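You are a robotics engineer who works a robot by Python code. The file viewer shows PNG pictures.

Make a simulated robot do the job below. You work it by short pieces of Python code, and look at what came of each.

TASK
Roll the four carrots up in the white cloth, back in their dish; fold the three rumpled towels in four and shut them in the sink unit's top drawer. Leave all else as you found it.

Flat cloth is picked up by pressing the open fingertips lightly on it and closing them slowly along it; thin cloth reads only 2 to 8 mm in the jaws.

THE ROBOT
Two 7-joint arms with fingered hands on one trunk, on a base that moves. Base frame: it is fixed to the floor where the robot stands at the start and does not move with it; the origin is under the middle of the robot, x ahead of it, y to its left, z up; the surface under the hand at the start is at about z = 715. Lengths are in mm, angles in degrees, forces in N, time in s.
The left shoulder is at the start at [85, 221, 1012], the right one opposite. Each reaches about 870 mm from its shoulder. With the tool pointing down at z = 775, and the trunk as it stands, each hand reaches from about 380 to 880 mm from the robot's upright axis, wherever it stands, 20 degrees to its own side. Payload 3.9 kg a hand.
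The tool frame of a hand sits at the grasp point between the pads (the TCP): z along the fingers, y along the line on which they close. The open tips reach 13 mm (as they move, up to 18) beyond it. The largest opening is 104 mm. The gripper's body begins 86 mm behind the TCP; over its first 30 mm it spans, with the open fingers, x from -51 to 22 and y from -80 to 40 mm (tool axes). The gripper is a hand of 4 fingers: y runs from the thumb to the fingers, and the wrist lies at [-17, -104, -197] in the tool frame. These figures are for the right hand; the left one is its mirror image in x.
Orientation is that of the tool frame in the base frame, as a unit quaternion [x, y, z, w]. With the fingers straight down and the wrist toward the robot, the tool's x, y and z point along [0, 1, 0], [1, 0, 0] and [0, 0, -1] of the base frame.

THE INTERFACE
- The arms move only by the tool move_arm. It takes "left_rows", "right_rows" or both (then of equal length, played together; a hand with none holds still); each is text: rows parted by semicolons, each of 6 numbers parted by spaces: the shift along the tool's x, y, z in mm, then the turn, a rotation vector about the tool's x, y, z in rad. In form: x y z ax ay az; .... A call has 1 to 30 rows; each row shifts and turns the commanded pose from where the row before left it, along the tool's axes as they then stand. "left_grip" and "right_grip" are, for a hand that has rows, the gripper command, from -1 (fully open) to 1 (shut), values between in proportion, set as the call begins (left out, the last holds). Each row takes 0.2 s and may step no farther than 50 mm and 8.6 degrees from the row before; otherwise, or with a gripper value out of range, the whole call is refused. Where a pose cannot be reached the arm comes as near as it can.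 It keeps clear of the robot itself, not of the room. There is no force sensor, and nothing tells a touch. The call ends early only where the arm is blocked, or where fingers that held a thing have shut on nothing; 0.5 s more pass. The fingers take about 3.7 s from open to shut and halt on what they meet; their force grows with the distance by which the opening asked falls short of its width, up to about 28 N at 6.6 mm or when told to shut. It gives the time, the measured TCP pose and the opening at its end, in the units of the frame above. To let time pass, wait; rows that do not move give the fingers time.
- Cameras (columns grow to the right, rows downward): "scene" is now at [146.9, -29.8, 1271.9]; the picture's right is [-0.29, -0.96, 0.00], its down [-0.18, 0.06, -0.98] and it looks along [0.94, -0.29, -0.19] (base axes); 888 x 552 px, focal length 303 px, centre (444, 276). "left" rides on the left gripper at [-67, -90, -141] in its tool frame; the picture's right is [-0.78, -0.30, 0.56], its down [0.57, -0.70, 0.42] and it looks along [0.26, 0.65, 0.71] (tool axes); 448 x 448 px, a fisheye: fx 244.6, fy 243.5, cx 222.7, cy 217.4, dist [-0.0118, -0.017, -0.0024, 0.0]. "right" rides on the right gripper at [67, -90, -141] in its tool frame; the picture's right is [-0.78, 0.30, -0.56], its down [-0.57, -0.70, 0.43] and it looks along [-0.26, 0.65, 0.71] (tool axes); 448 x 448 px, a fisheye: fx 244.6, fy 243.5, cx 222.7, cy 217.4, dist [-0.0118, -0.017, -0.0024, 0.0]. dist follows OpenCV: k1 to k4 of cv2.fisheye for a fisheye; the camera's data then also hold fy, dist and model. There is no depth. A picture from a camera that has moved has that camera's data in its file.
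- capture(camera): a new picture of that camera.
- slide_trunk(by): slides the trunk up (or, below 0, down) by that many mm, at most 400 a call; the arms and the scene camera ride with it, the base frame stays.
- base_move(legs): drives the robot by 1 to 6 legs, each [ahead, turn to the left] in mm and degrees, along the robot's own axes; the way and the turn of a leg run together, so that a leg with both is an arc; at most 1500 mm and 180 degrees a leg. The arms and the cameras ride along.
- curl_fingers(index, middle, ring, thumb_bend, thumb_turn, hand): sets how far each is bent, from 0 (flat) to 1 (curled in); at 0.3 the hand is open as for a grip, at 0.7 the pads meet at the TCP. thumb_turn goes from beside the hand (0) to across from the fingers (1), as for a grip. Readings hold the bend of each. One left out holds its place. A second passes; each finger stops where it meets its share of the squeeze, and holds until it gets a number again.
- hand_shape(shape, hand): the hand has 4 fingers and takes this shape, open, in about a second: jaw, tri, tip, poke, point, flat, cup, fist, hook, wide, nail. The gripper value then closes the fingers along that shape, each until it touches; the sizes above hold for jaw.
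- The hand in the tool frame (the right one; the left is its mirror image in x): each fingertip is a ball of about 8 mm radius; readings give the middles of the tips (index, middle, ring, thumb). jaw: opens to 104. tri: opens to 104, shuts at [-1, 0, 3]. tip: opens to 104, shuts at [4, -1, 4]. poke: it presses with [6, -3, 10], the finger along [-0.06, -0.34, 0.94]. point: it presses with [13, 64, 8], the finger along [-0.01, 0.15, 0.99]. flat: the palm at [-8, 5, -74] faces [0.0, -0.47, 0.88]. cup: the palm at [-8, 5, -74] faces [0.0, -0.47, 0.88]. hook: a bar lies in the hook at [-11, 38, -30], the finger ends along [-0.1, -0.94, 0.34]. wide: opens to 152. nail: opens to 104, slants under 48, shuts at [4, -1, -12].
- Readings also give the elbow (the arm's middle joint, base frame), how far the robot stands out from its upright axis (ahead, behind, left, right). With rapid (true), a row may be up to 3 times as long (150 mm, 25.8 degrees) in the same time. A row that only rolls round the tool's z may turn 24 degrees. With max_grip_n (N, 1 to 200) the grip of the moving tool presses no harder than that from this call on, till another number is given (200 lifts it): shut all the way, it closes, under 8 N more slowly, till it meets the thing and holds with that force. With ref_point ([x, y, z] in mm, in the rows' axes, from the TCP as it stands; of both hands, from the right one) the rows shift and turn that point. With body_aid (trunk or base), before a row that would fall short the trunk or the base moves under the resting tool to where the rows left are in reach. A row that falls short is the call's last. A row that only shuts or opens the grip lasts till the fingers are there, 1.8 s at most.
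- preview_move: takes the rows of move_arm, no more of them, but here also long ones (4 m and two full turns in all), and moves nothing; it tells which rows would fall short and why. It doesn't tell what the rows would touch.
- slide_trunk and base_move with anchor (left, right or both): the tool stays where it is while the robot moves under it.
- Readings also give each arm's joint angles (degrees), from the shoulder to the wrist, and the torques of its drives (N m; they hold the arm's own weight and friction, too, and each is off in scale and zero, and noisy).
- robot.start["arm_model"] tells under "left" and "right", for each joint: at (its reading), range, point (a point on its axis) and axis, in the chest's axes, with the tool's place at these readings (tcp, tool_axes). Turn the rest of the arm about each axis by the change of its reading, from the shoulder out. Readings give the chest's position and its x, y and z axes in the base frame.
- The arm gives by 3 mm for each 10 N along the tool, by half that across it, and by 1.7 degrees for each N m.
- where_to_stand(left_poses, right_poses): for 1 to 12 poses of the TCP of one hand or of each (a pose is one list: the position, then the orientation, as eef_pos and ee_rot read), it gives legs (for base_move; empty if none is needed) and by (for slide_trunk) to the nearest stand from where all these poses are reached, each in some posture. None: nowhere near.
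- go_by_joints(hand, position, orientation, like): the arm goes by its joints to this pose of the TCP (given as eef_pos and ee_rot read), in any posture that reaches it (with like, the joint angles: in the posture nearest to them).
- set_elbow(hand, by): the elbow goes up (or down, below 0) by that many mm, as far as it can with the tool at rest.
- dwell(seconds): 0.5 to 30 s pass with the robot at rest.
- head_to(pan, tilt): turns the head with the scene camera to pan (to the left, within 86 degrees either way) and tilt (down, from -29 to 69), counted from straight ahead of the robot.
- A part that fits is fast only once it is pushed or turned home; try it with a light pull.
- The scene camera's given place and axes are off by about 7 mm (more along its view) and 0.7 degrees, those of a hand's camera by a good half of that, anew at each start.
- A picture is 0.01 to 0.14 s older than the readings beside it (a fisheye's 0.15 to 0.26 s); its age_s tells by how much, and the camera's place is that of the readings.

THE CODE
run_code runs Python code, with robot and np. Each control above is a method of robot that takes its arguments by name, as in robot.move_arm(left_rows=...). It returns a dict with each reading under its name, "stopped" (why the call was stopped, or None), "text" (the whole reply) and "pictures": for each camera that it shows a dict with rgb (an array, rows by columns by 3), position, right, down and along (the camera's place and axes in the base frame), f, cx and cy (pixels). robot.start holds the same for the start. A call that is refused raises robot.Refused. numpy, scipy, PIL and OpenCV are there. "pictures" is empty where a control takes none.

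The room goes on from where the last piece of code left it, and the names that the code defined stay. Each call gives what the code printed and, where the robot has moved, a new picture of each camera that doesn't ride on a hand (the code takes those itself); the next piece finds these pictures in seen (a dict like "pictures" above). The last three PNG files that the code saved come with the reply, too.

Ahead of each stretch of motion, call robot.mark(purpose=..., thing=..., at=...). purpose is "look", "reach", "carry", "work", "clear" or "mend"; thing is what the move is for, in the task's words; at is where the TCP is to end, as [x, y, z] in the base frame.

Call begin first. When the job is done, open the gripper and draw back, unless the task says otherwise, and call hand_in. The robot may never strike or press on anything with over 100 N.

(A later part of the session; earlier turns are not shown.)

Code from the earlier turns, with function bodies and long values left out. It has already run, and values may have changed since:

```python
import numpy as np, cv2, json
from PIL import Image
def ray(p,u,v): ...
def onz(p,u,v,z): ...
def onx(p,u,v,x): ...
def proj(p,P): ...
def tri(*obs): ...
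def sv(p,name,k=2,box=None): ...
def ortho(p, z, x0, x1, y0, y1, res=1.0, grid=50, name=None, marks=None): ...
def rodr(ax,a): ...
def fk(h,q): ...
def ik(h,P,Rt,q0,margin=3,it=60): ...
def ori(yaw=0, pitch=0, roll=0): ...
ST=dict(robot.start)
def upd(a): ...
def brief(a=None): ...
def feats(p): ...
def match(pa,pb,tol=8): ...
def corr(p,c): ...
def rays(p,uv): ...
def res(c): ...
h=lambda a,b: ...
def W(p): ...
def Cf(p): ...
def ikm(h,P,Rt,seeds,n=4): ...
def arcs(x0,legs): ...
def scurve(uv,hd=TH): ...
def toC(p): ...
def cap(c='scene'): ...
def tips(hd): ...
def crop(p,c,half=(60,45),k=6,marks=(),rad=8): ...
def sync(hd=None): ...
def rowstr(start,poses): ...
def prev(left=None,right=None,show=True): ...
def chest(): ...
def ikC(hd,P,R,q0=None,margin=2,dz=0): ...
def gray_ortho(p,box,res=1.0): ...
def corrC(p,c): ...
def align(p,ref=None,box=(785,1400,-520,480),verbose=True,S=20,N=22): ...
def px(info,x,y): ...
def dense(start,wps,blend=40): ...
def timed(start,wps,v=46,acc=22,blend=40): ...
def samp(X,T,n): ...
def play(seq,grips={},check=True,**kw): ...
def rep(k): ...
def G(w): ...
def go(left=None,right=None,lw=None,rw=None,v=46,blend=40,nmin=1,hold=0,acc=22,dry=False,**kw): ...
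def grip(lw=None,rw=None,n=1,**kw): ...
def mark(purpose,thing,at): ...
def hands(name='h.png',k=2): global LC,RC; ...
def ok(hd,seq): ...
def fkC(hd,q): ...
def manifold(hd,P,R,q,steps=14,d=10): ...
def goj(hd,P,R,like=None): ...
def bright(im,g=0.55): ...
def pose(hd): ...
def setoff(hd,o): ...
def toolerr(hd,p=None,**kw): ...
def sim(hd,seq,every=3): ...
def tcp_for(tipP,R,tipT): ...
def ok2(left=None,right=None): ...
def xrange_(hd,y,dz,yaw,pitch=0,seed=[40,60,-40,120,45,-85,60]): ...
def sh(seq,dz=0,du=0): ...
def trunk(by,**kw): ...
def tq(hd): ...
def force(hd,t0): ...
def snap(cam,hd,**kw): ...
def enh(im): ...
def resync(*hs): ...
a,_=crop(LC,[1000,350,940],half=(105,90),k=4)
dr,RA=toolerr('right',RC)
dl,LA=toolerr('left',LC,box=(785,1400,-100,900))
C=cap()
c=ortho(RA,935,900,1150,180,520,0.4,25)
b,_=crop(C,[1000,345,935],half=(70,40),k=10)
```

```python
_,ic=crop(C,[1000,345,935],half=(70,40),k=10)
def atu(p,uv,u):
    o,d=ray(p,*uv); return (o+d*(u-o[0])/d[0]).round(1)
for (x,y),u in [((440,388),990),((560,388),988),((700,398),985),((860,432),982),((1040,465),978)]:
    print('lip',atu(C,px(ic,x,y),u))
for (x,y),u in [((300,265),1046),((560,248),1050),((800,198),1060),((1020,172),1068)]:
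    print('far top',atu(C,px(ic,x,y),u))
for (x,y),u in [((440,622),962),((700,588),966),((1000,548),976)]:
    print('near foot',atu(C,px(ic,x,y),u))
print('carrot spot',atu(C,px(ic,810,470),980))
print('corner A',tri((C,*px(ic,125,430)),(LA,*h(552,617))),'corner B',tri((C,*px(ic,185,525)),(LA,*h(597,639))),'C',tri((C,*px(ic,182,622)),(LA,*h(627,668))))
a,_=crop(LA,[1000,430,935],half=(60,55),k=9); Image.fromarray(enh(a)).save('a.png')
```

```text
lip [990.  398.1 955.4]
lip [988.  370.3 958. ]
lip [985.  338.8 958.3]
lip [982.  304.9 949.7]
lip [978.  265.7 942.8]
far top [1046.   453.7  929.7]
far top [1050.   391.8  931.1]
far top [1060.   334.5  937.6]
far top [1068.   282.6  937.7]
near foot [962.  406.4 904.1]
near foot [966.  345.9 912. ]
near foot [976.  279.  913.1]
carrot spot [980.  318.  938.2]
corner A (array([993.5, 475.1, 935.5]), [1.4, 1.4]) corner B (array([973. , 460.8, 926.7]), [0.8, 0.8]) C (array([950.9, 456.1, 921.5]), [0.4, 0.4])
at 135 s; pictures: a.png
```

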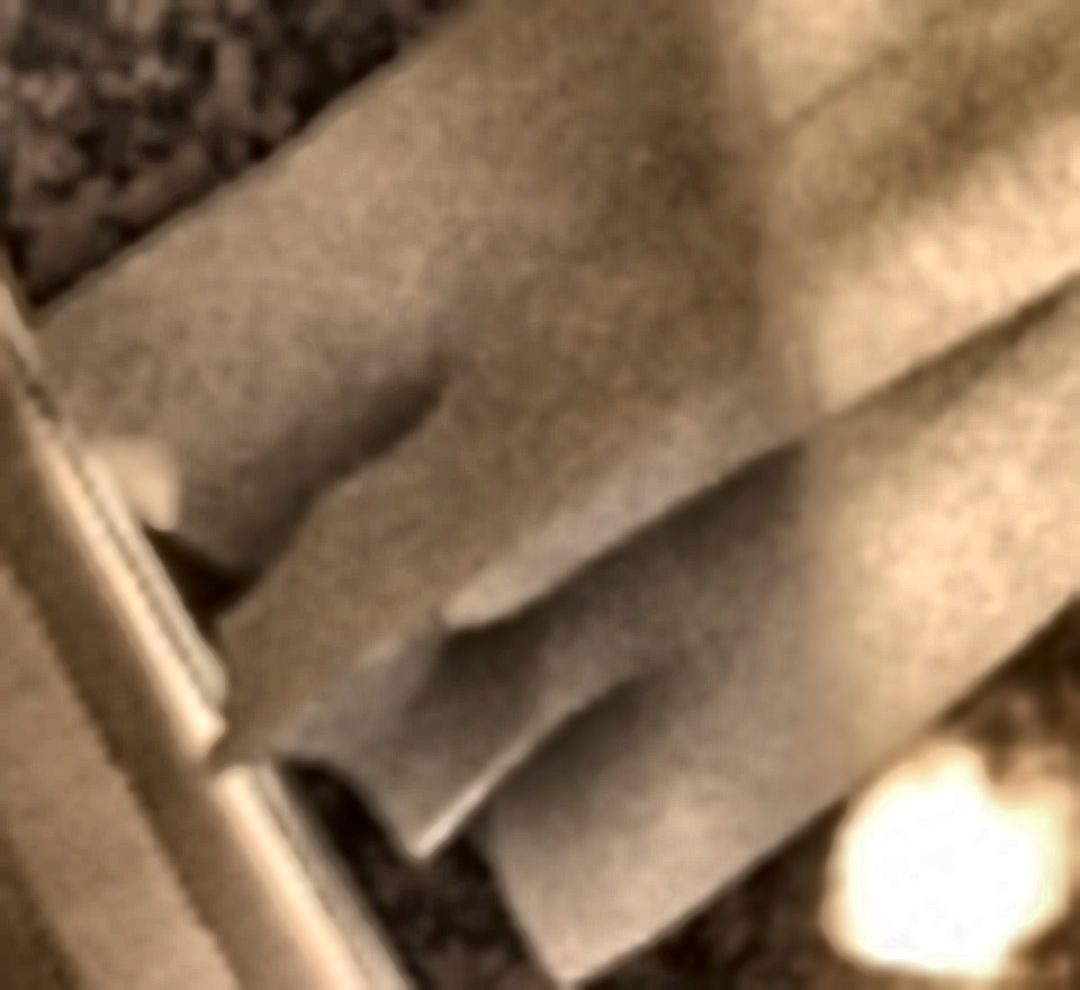

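```python
setoff('left',[-8.4,-0.2,-4.4]); setoff('right',[4.3,1.4,0.8]); resync()
mark('work','white cloth, smooth the last turn round the roll',[925,405,935])
TT=[0,18,4]   # finger tips at an opening of 20
def fp(u,v,z,pitch,yaw=5): 
    R=ori(yaw,pitch); return (tcp_for([u,v,z],R,TT),R)
go(left=[fp(1040,405,985,-12),fp(1032,405,955,-12)],lw=20,blend=10)
ims=[]
def snapat(cam,c,half=(75,55),k=5):
    p=cap(cam); ims.append(enh(crop(p,c,half=half,k=k)[0]))
snapat('right',[1000,400,940])
go(left=[fp(1008,405,956,-12),fp(986,405,957,-8),fp(968,405,952,0),fp(955,405,940,8),fp(945,405,930,10)],v=10,blend=6)
snapat('right',[1000,400,940])
Image.fromarray(np.hstack(ims)).save('a.png')
hands()
```

```text
left at [1015.6  403.   962.7] err [ 0.3 -0.5  0. ] [-0.1 -0.2 -0.3] w 20.4 q [18, 31, -16, 106, 24, -90, 31] t 136.4
left at [927.2 402.9 931.5] err [ 0.5 -0.5  0.7] [ 0.2 -0.2 -0.2] w 19.5 q [-15, 30, -18, 128, -2, -62, 36] t 140.2
at 140 s; pictures: scene, a.png, h.png
```

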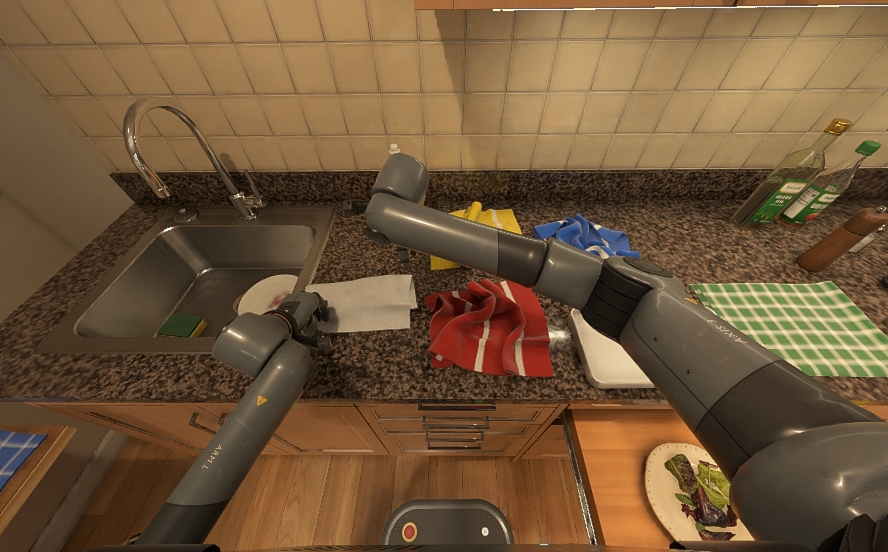

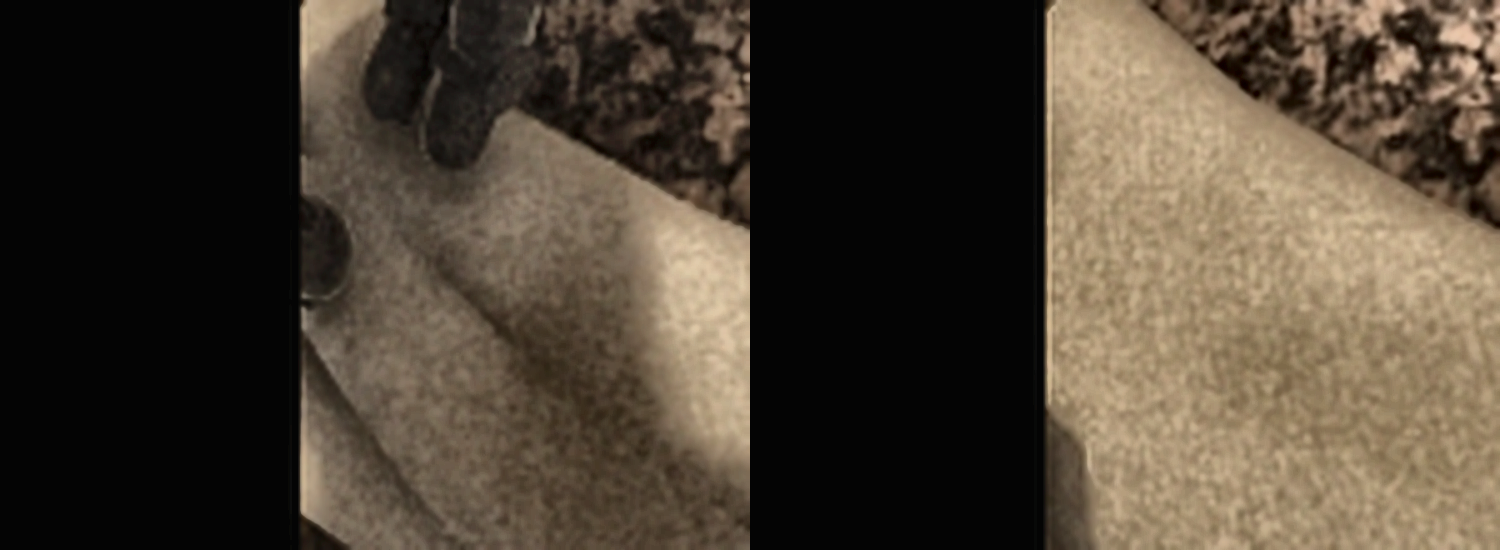

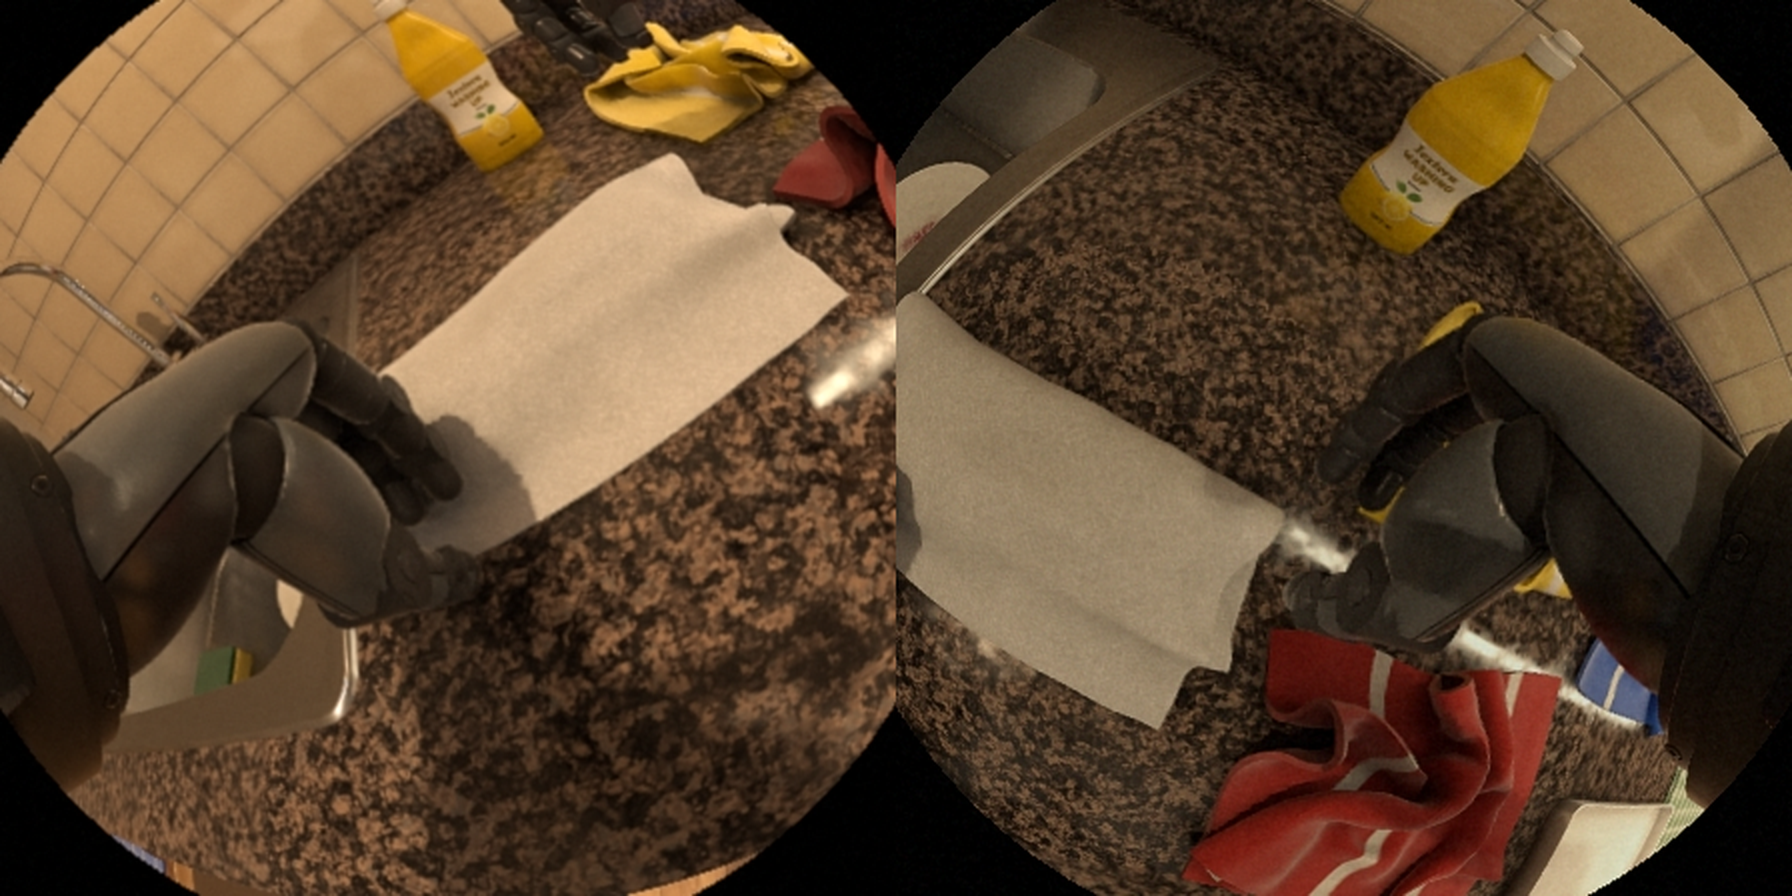

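```python
mark('reach','the roll of carrots',[1008,345,990])
upd(robot.hand_shape(shape='jaw',hand='right'))
go(left=[([915,410,975],ori(0,5)),([955,560,1010],ori(0,0))],right=[([1045,260,1010],ori(3,-8)),([1010,343,1000],ori(7,0))],lw=64,blend=20)
hands()
dr,RA=toolerr('right',RC); dl,LA=toolerr('left',LC,box=(785,1400,-100,900)); C=cap()
b=ortho(LA,920,880,1130,180,520,0.4,25); c=ortho(RA,920,880,1130,180,520,0.4,25); Image.fromarray(enh(np.hstack([b,c]))).save('o.png')
```

```text
left at [ 955.7  559.5 1010.5] err [ 0.7 -0.5  0.5] [ 0.  -0.3 -0.2] w 63.7 q [-5, 47, 8, 119, 43, -74, 14] t 143.5
right at [1010.   343.4 1000.8] err [-0.   0.4  0.8] [ 0.2  0.  -0.2] w 93.9 q [66, 5, -73, 80, 27, -82, 82] t 143.5
n 101 med 0.06 c [ 0.37 -0.94  0.1   1.38  0.51  0.02]
right camera says TCP shift [3.8 1.6 1.3] OFF [4.3 1.4 0.8]
n 152 med 0.05 c [-0.23  0.44 -0.04 -8.16 -0.85 -1.82]
left camera says TCP shift [-9.2 -1.5 -2.8] OFF [-8.4 -0.2 -4.4]
at 147 s; pictures: scene, h.png, o.png
```

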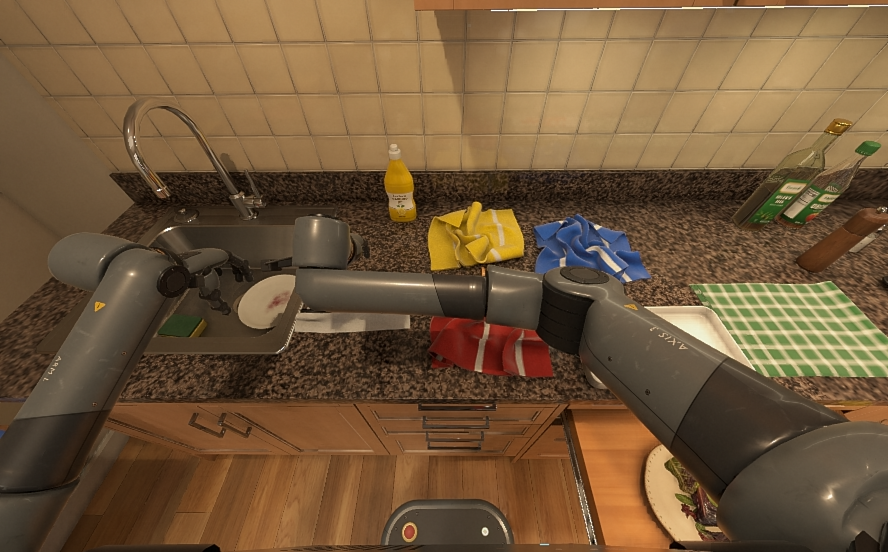

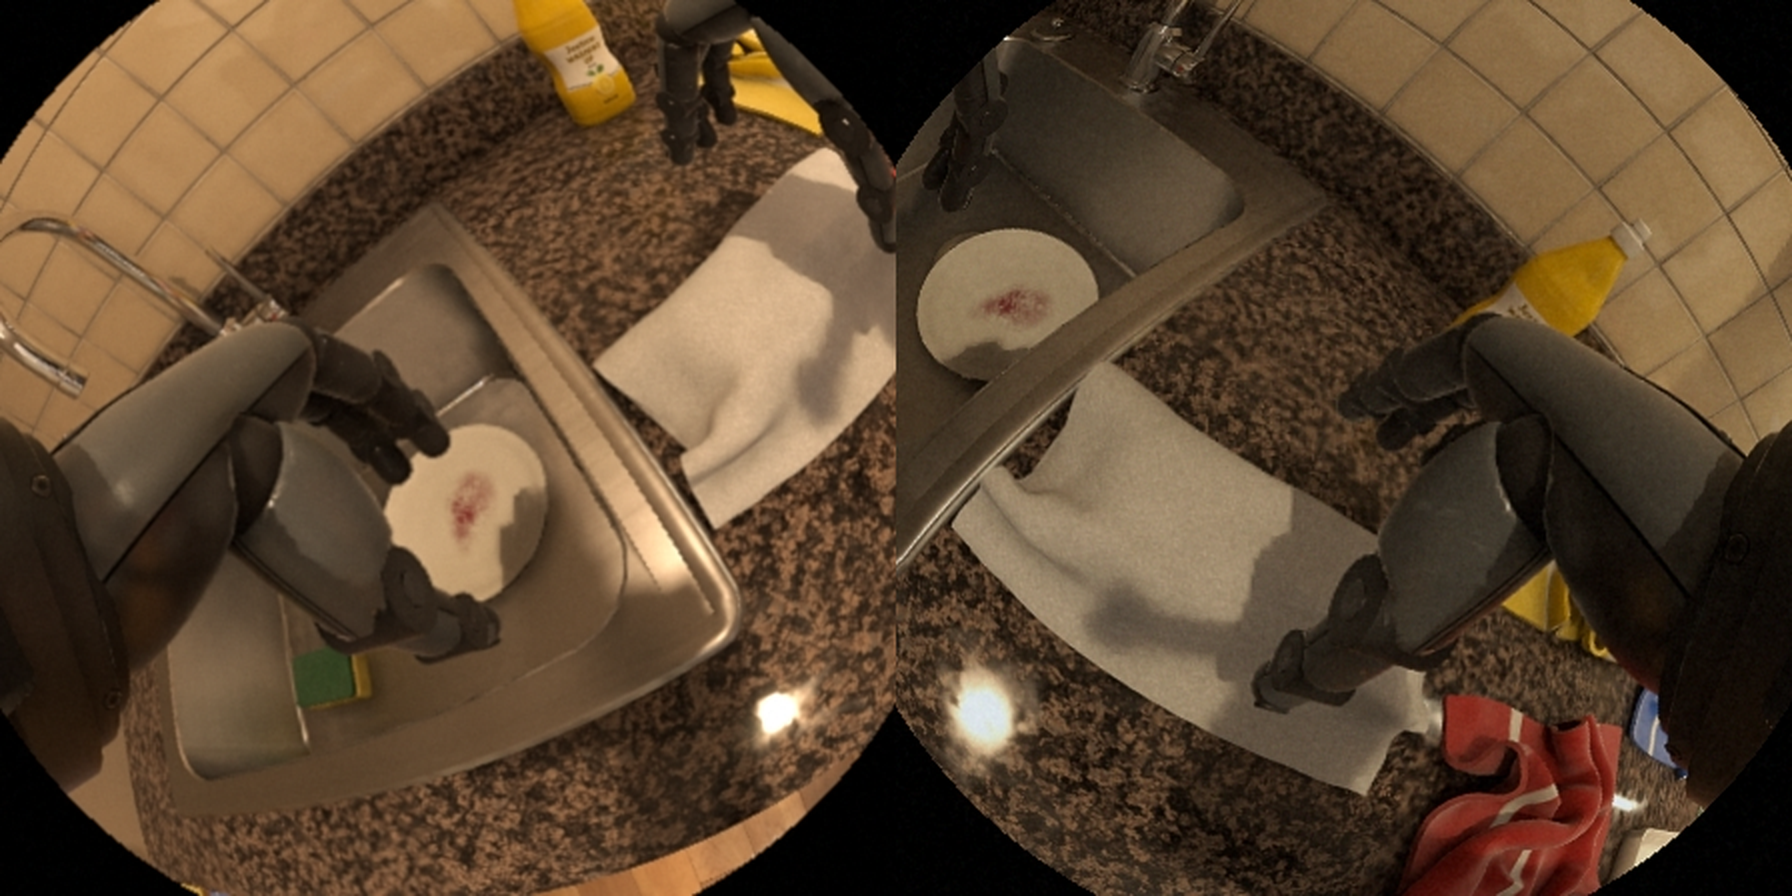

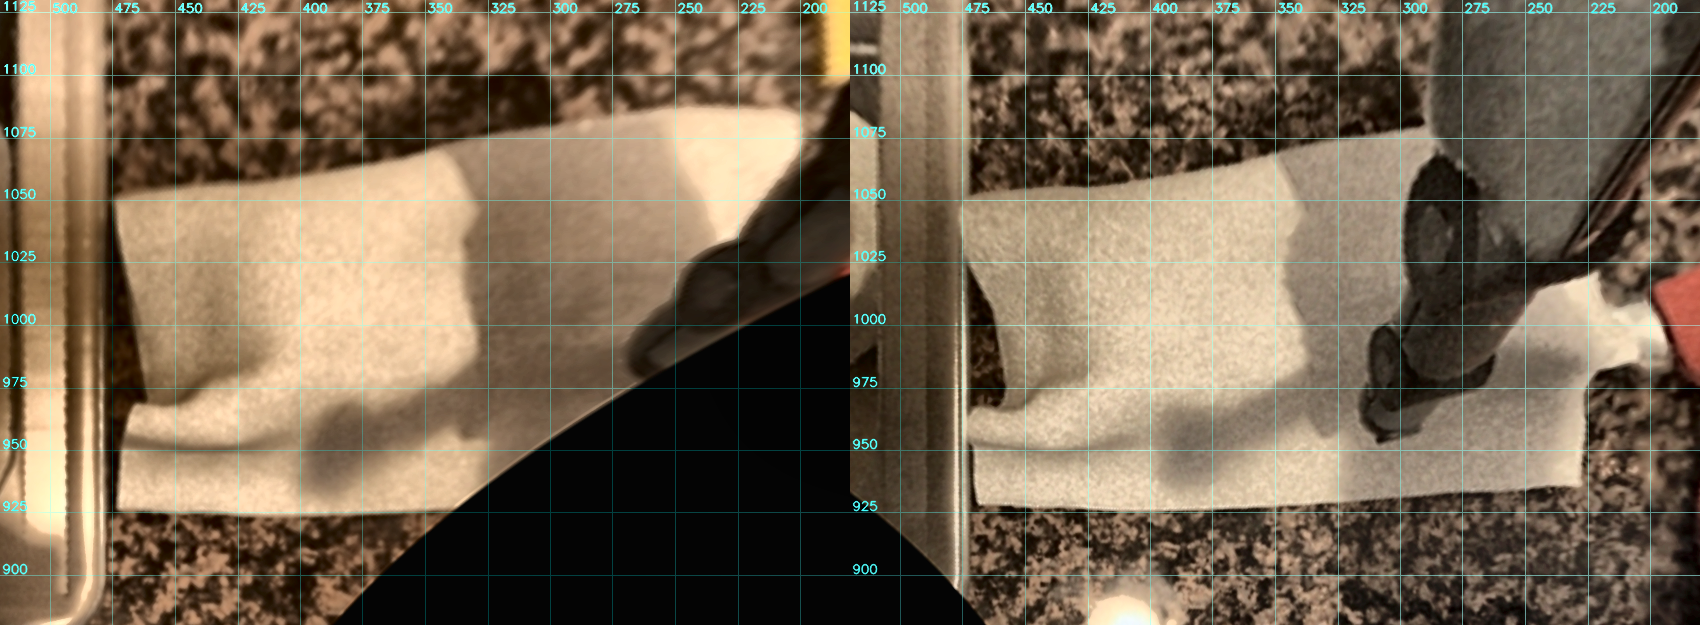

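```python
resync()
Rr=ori(7,0)
mark('reach','the roll of carrots',[1015,353,923])
go(right=[([1015,353,970],Rr),([1015,353,923],Rr,0.4)],blend=10)
hands('h0.png',1.2)
grip(rw=0,max_grip_n=12)
print(ST['right_fingertips'])
hands('h1.png',1.2)
```

```text
right at [1015.1  353.   922.4] err [ 0.1 -0.  -0.6] [ 0.1 -0.1  0.1] w 93.9 q [62, -1, -79, 67, 23, -72, 84] t 148.8
right at [1013.7  352.7  924.3] err [-1.3 -0.3  1.3] [ 0.2 -0.1  0.1] w 65.9 q [62, -1, -79, 68, 23, -72, 84] t 154.1
[[9.1, 28.9, 4.1], [-10.8, 30.6, 4.2], [-32.0, 28.9, 0.7], [0.6, -55.0, 3.7]]
at 154 s; pictures: scene, h0.png, h1.png
```

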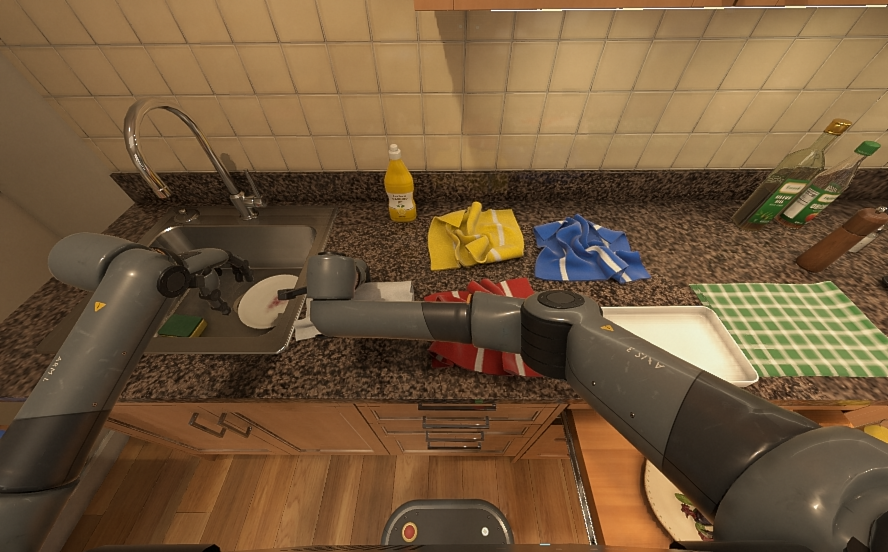

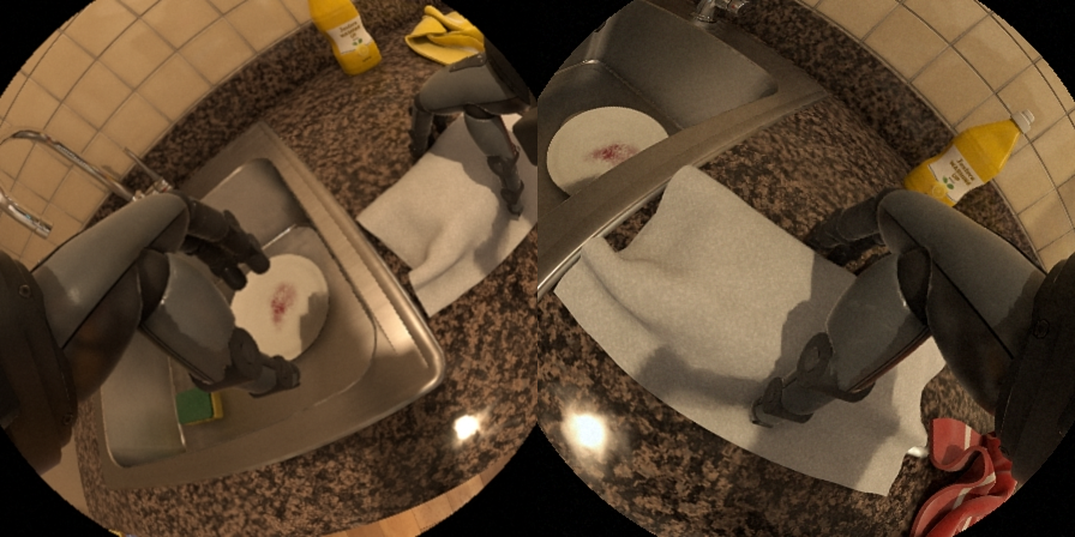

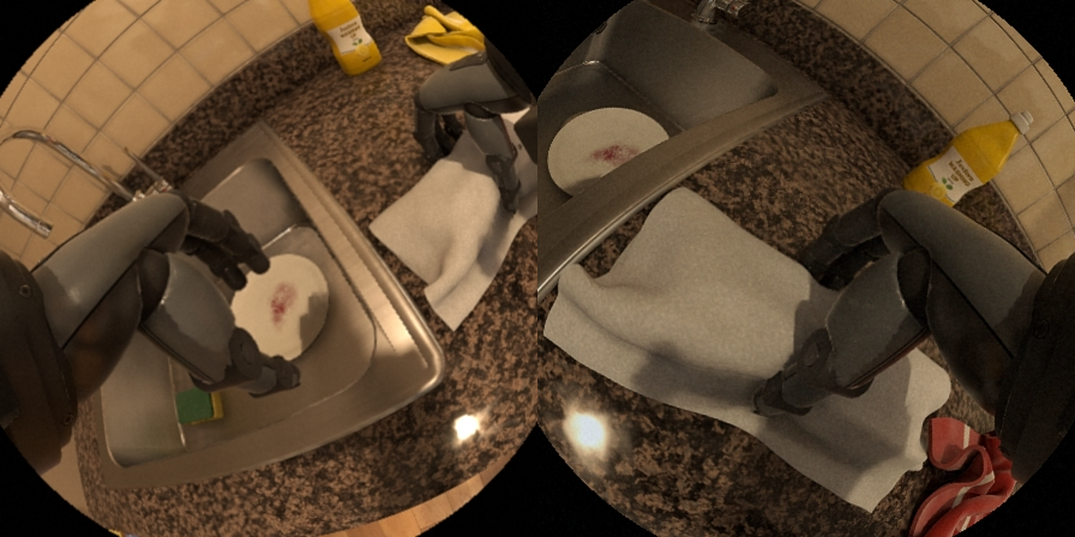

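```python
mark('carry','the roll of carrots',[895,-290,935])
go(right=[([1015,353,975],Rr,0.3)])
print(ST['right_fingertips'])
hands()
```

```text
STOPPED stopped in row 5 (right hand): the held thing left the tool; the commanded pose is now the measured one
right at [1015.1  352.5  975. ] err [ 0.1 -0.5  0. ] [ 0.1 -0.1  0.1] w 36.5 q [66, 2, -75, 74, 26, -78, 82] t 156.1
[[8.1, 15.8, 3.8], [-11.0, 20.7, 3.4], [-31.0, 18.2, 0.3], [-0.1, -37.6, 2.8]]
at 157 s; pictures: scene, h.png
```

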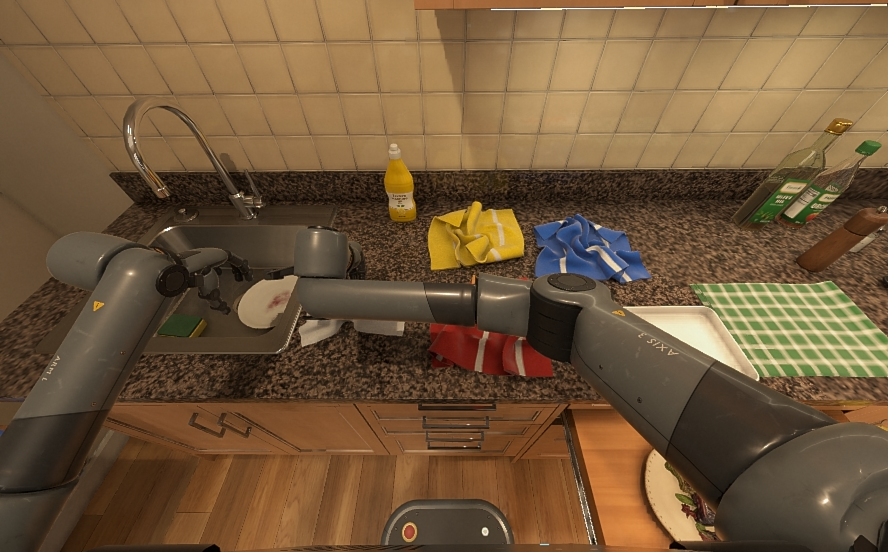

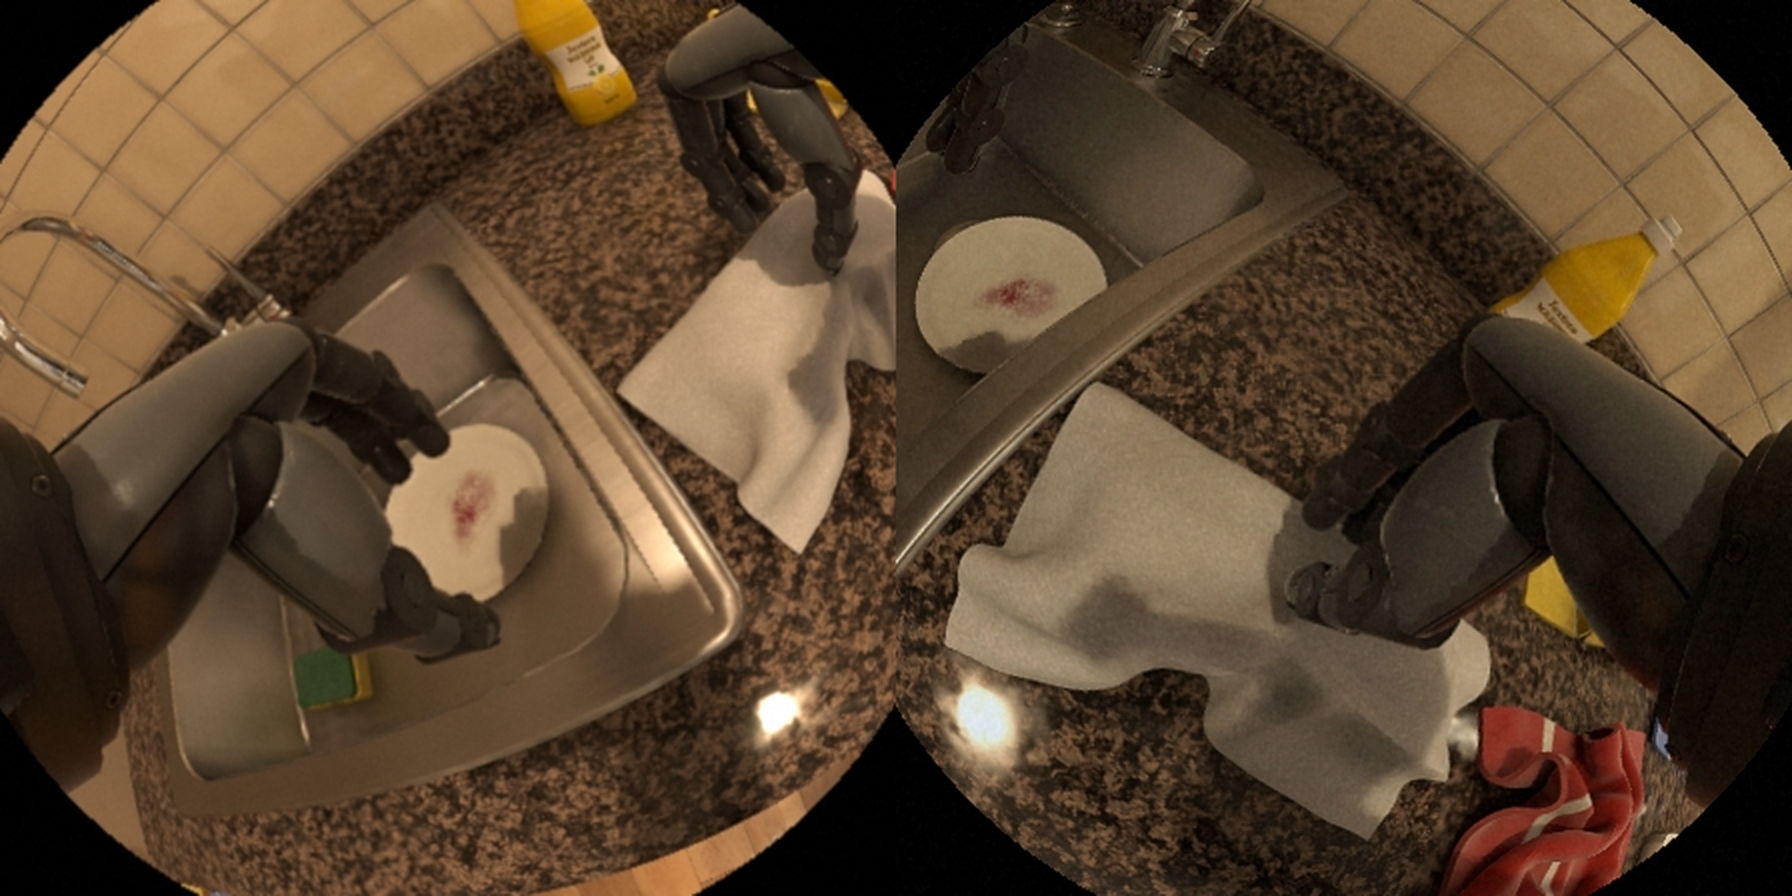

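```python
resync()
dr,RA=toolerr('right',RC); dl,LA=toolerr('left',LC,box=(785,1400,-100,900)); C=cap()
b=ortho(LA,920,880,1130,180,520,0.4,25); c=ortho(RA,920,880,1130,180,520,0.4,25); Image.fromarray(enh(np.hstack([b,c]))).save('o.png')
a,_=crop(LA,[990,350,930],half=(85,110),k=4); b,_=crop(RA,[990,345,930],half=(145,110),k=4); Image.fromarray(enh(np.hstack([a,b]))).save('a.png')
```

```text
n 88 med 0.05 c [ 0.35 -0.87  0.05  1.93  0.85  0.03]
right camera says TCP shift [4.1 1.8 1.2] OFF [4.3 1.4 0.8]
n 155 med 0.06 c [-0.22  0.42 -0.01 -8.13 -0.2  -2.4 ]
left camera says TCP shift [-9.1 -0.7 -3.3] OFF [-8.4 -0.2 -4.4]
at 157 s; pictures: o.png, a.png
```

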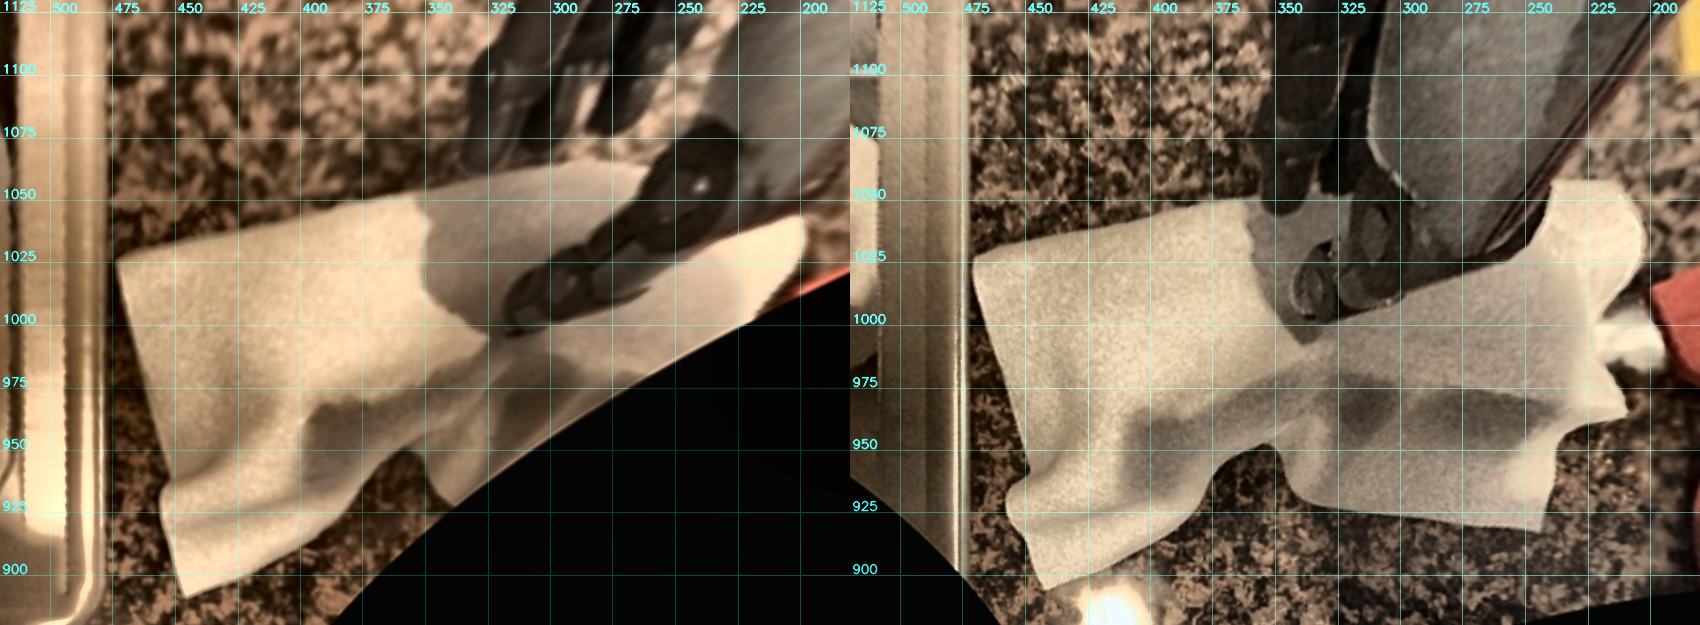

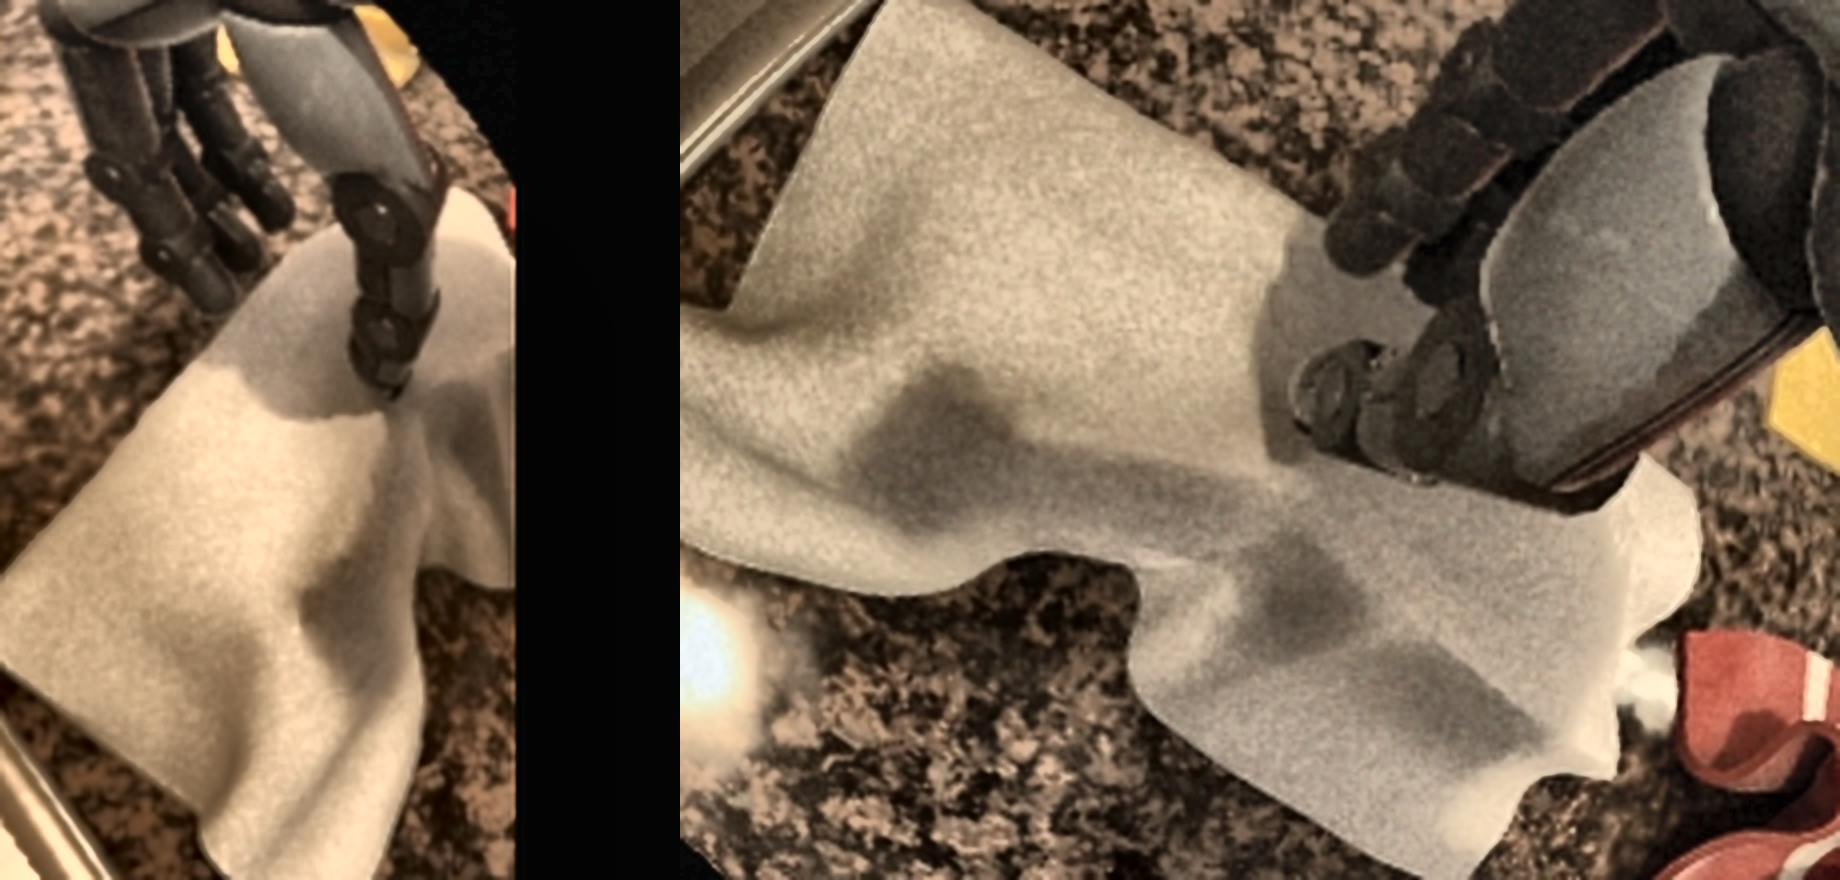

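```python
Rr=ori(8,0)
mark('mend','the roll of carrots',[996,357,923])
go(right=[([1005,355,985],Rr),([996,357,975],Rr)],rw=104,hold=8,blend=4)
go(right=[([996,357,923.5],Rr,0.4)])
hands('h0.png',1.5)
grip(rw=0,max_grip_n=26)
print(ST['right_fingertips'])
hands('h1.png',1.5)
```

```text
right at [996.5 356.9 975.1] err [ 0.5 -0.1  0.1] [ 0.1 -0.1  0.1] w 102.8 q [65, 2, -76, 77, 25, -80, 83] t 159.2
right at [995.6 357.5 923.2] err [-0.4  0.5 -0.3] [ 0.1 -0.1  0.1] w 102.8 q [61, 0, -80, 71, 22, -74, 85] t 160.5
right at [995.8 358.  926. ] err [-0.2  1.   2.5] [ 0.3 -0.1  0.1] w 58.9 q [61, 0, -79, 71, 22, -74, 84] t 162.8
[[11.3, 41.2, 3.6], [-10.8, 41.7, 4.2], [-33.3, 43.6, 0.8], [-0.2, -37.9, 3.1]]
at 163 s; pictures: scene, h0.png, h1.png
```

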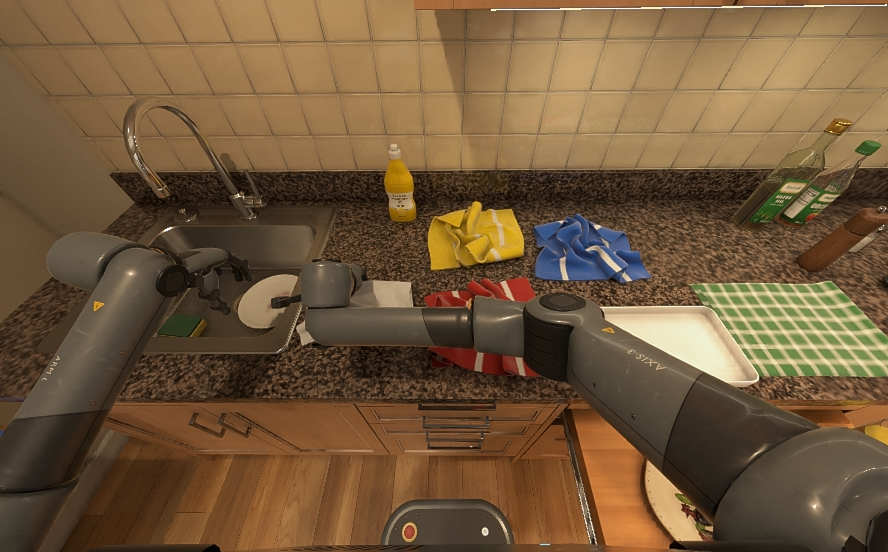

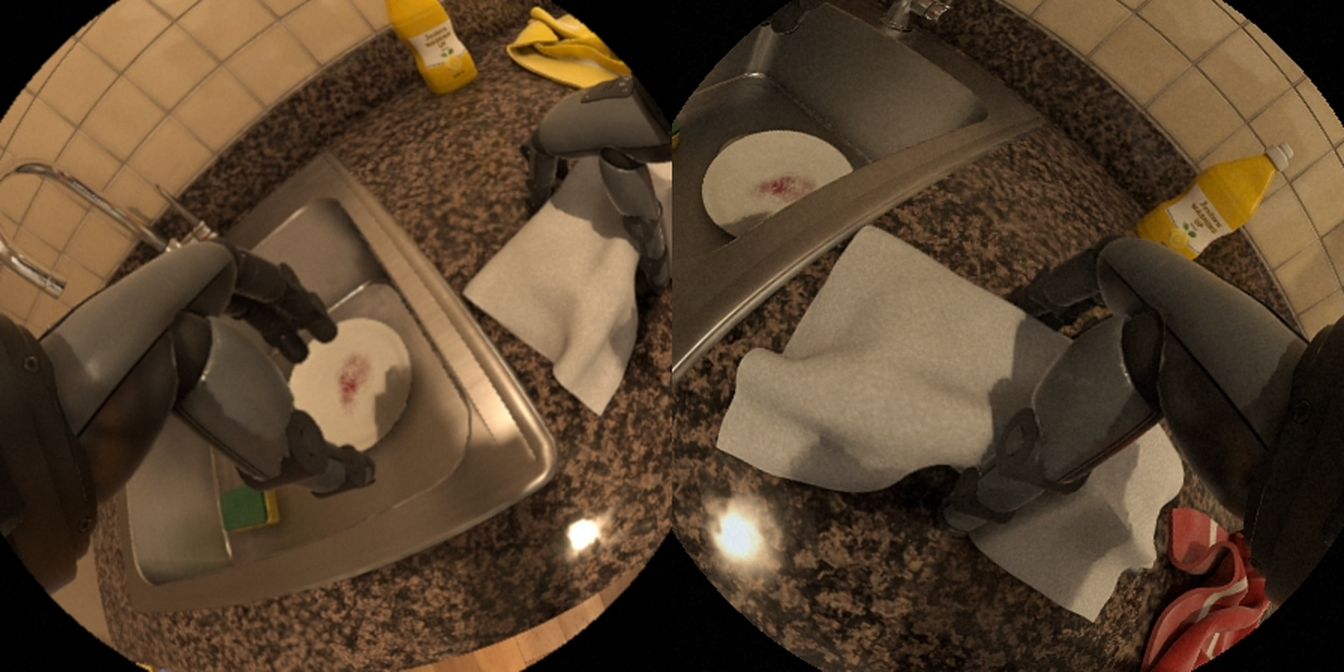

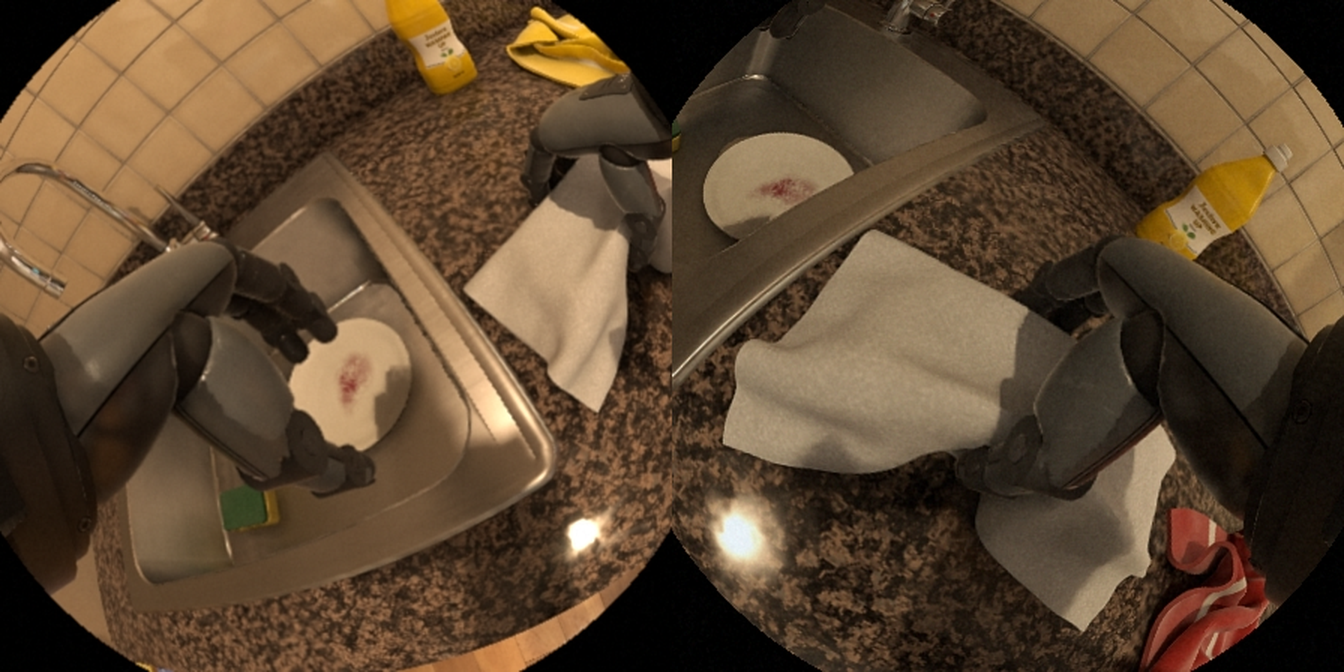

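```python
go(right=[([996,357,921],Rr,0.2)],rw=0,hold=5,max_grip_n=200)
print(ST['right_fingertips'],ST['right_bend'])
t0r=tq('right')
mark('carry','the roll of carrots',[895,-290,935])
go(right=[([996,357,945],Rr,0.15)])
print(ST['right_fingertips'])
hands()
```

```text
right at [995.8 358.3 925.8] err [-0.2  1.3  4.8] [0.3 0.  0.1] w 56.3 q [61, 0, -79, 71, 22, -74, 84] t 164.4
[[9.9, 40.6, 4.0], [-10.8, 41.7, 4.2], [-33.3, 43.6, 0.8], [-0.2, -37.9, 3.1]] [0.45, 0.44, 0.43, 0.53, 1.0]
right at [996.4 356.9 943.7] err [ 0.4 -0.1 -1.3] [ 0.2  0.  -0.1] w 23.8 q [63, 1, -78, 74, 24, -76, 84] t 165.8
[[8.8, 17.2, 3.7], [-11.2, 20.7, 2.7], [-32.1, 30.1, 0.1], [1.4, -7.0, -0.7]]
at 167 s; pictures: scene, h.png
```

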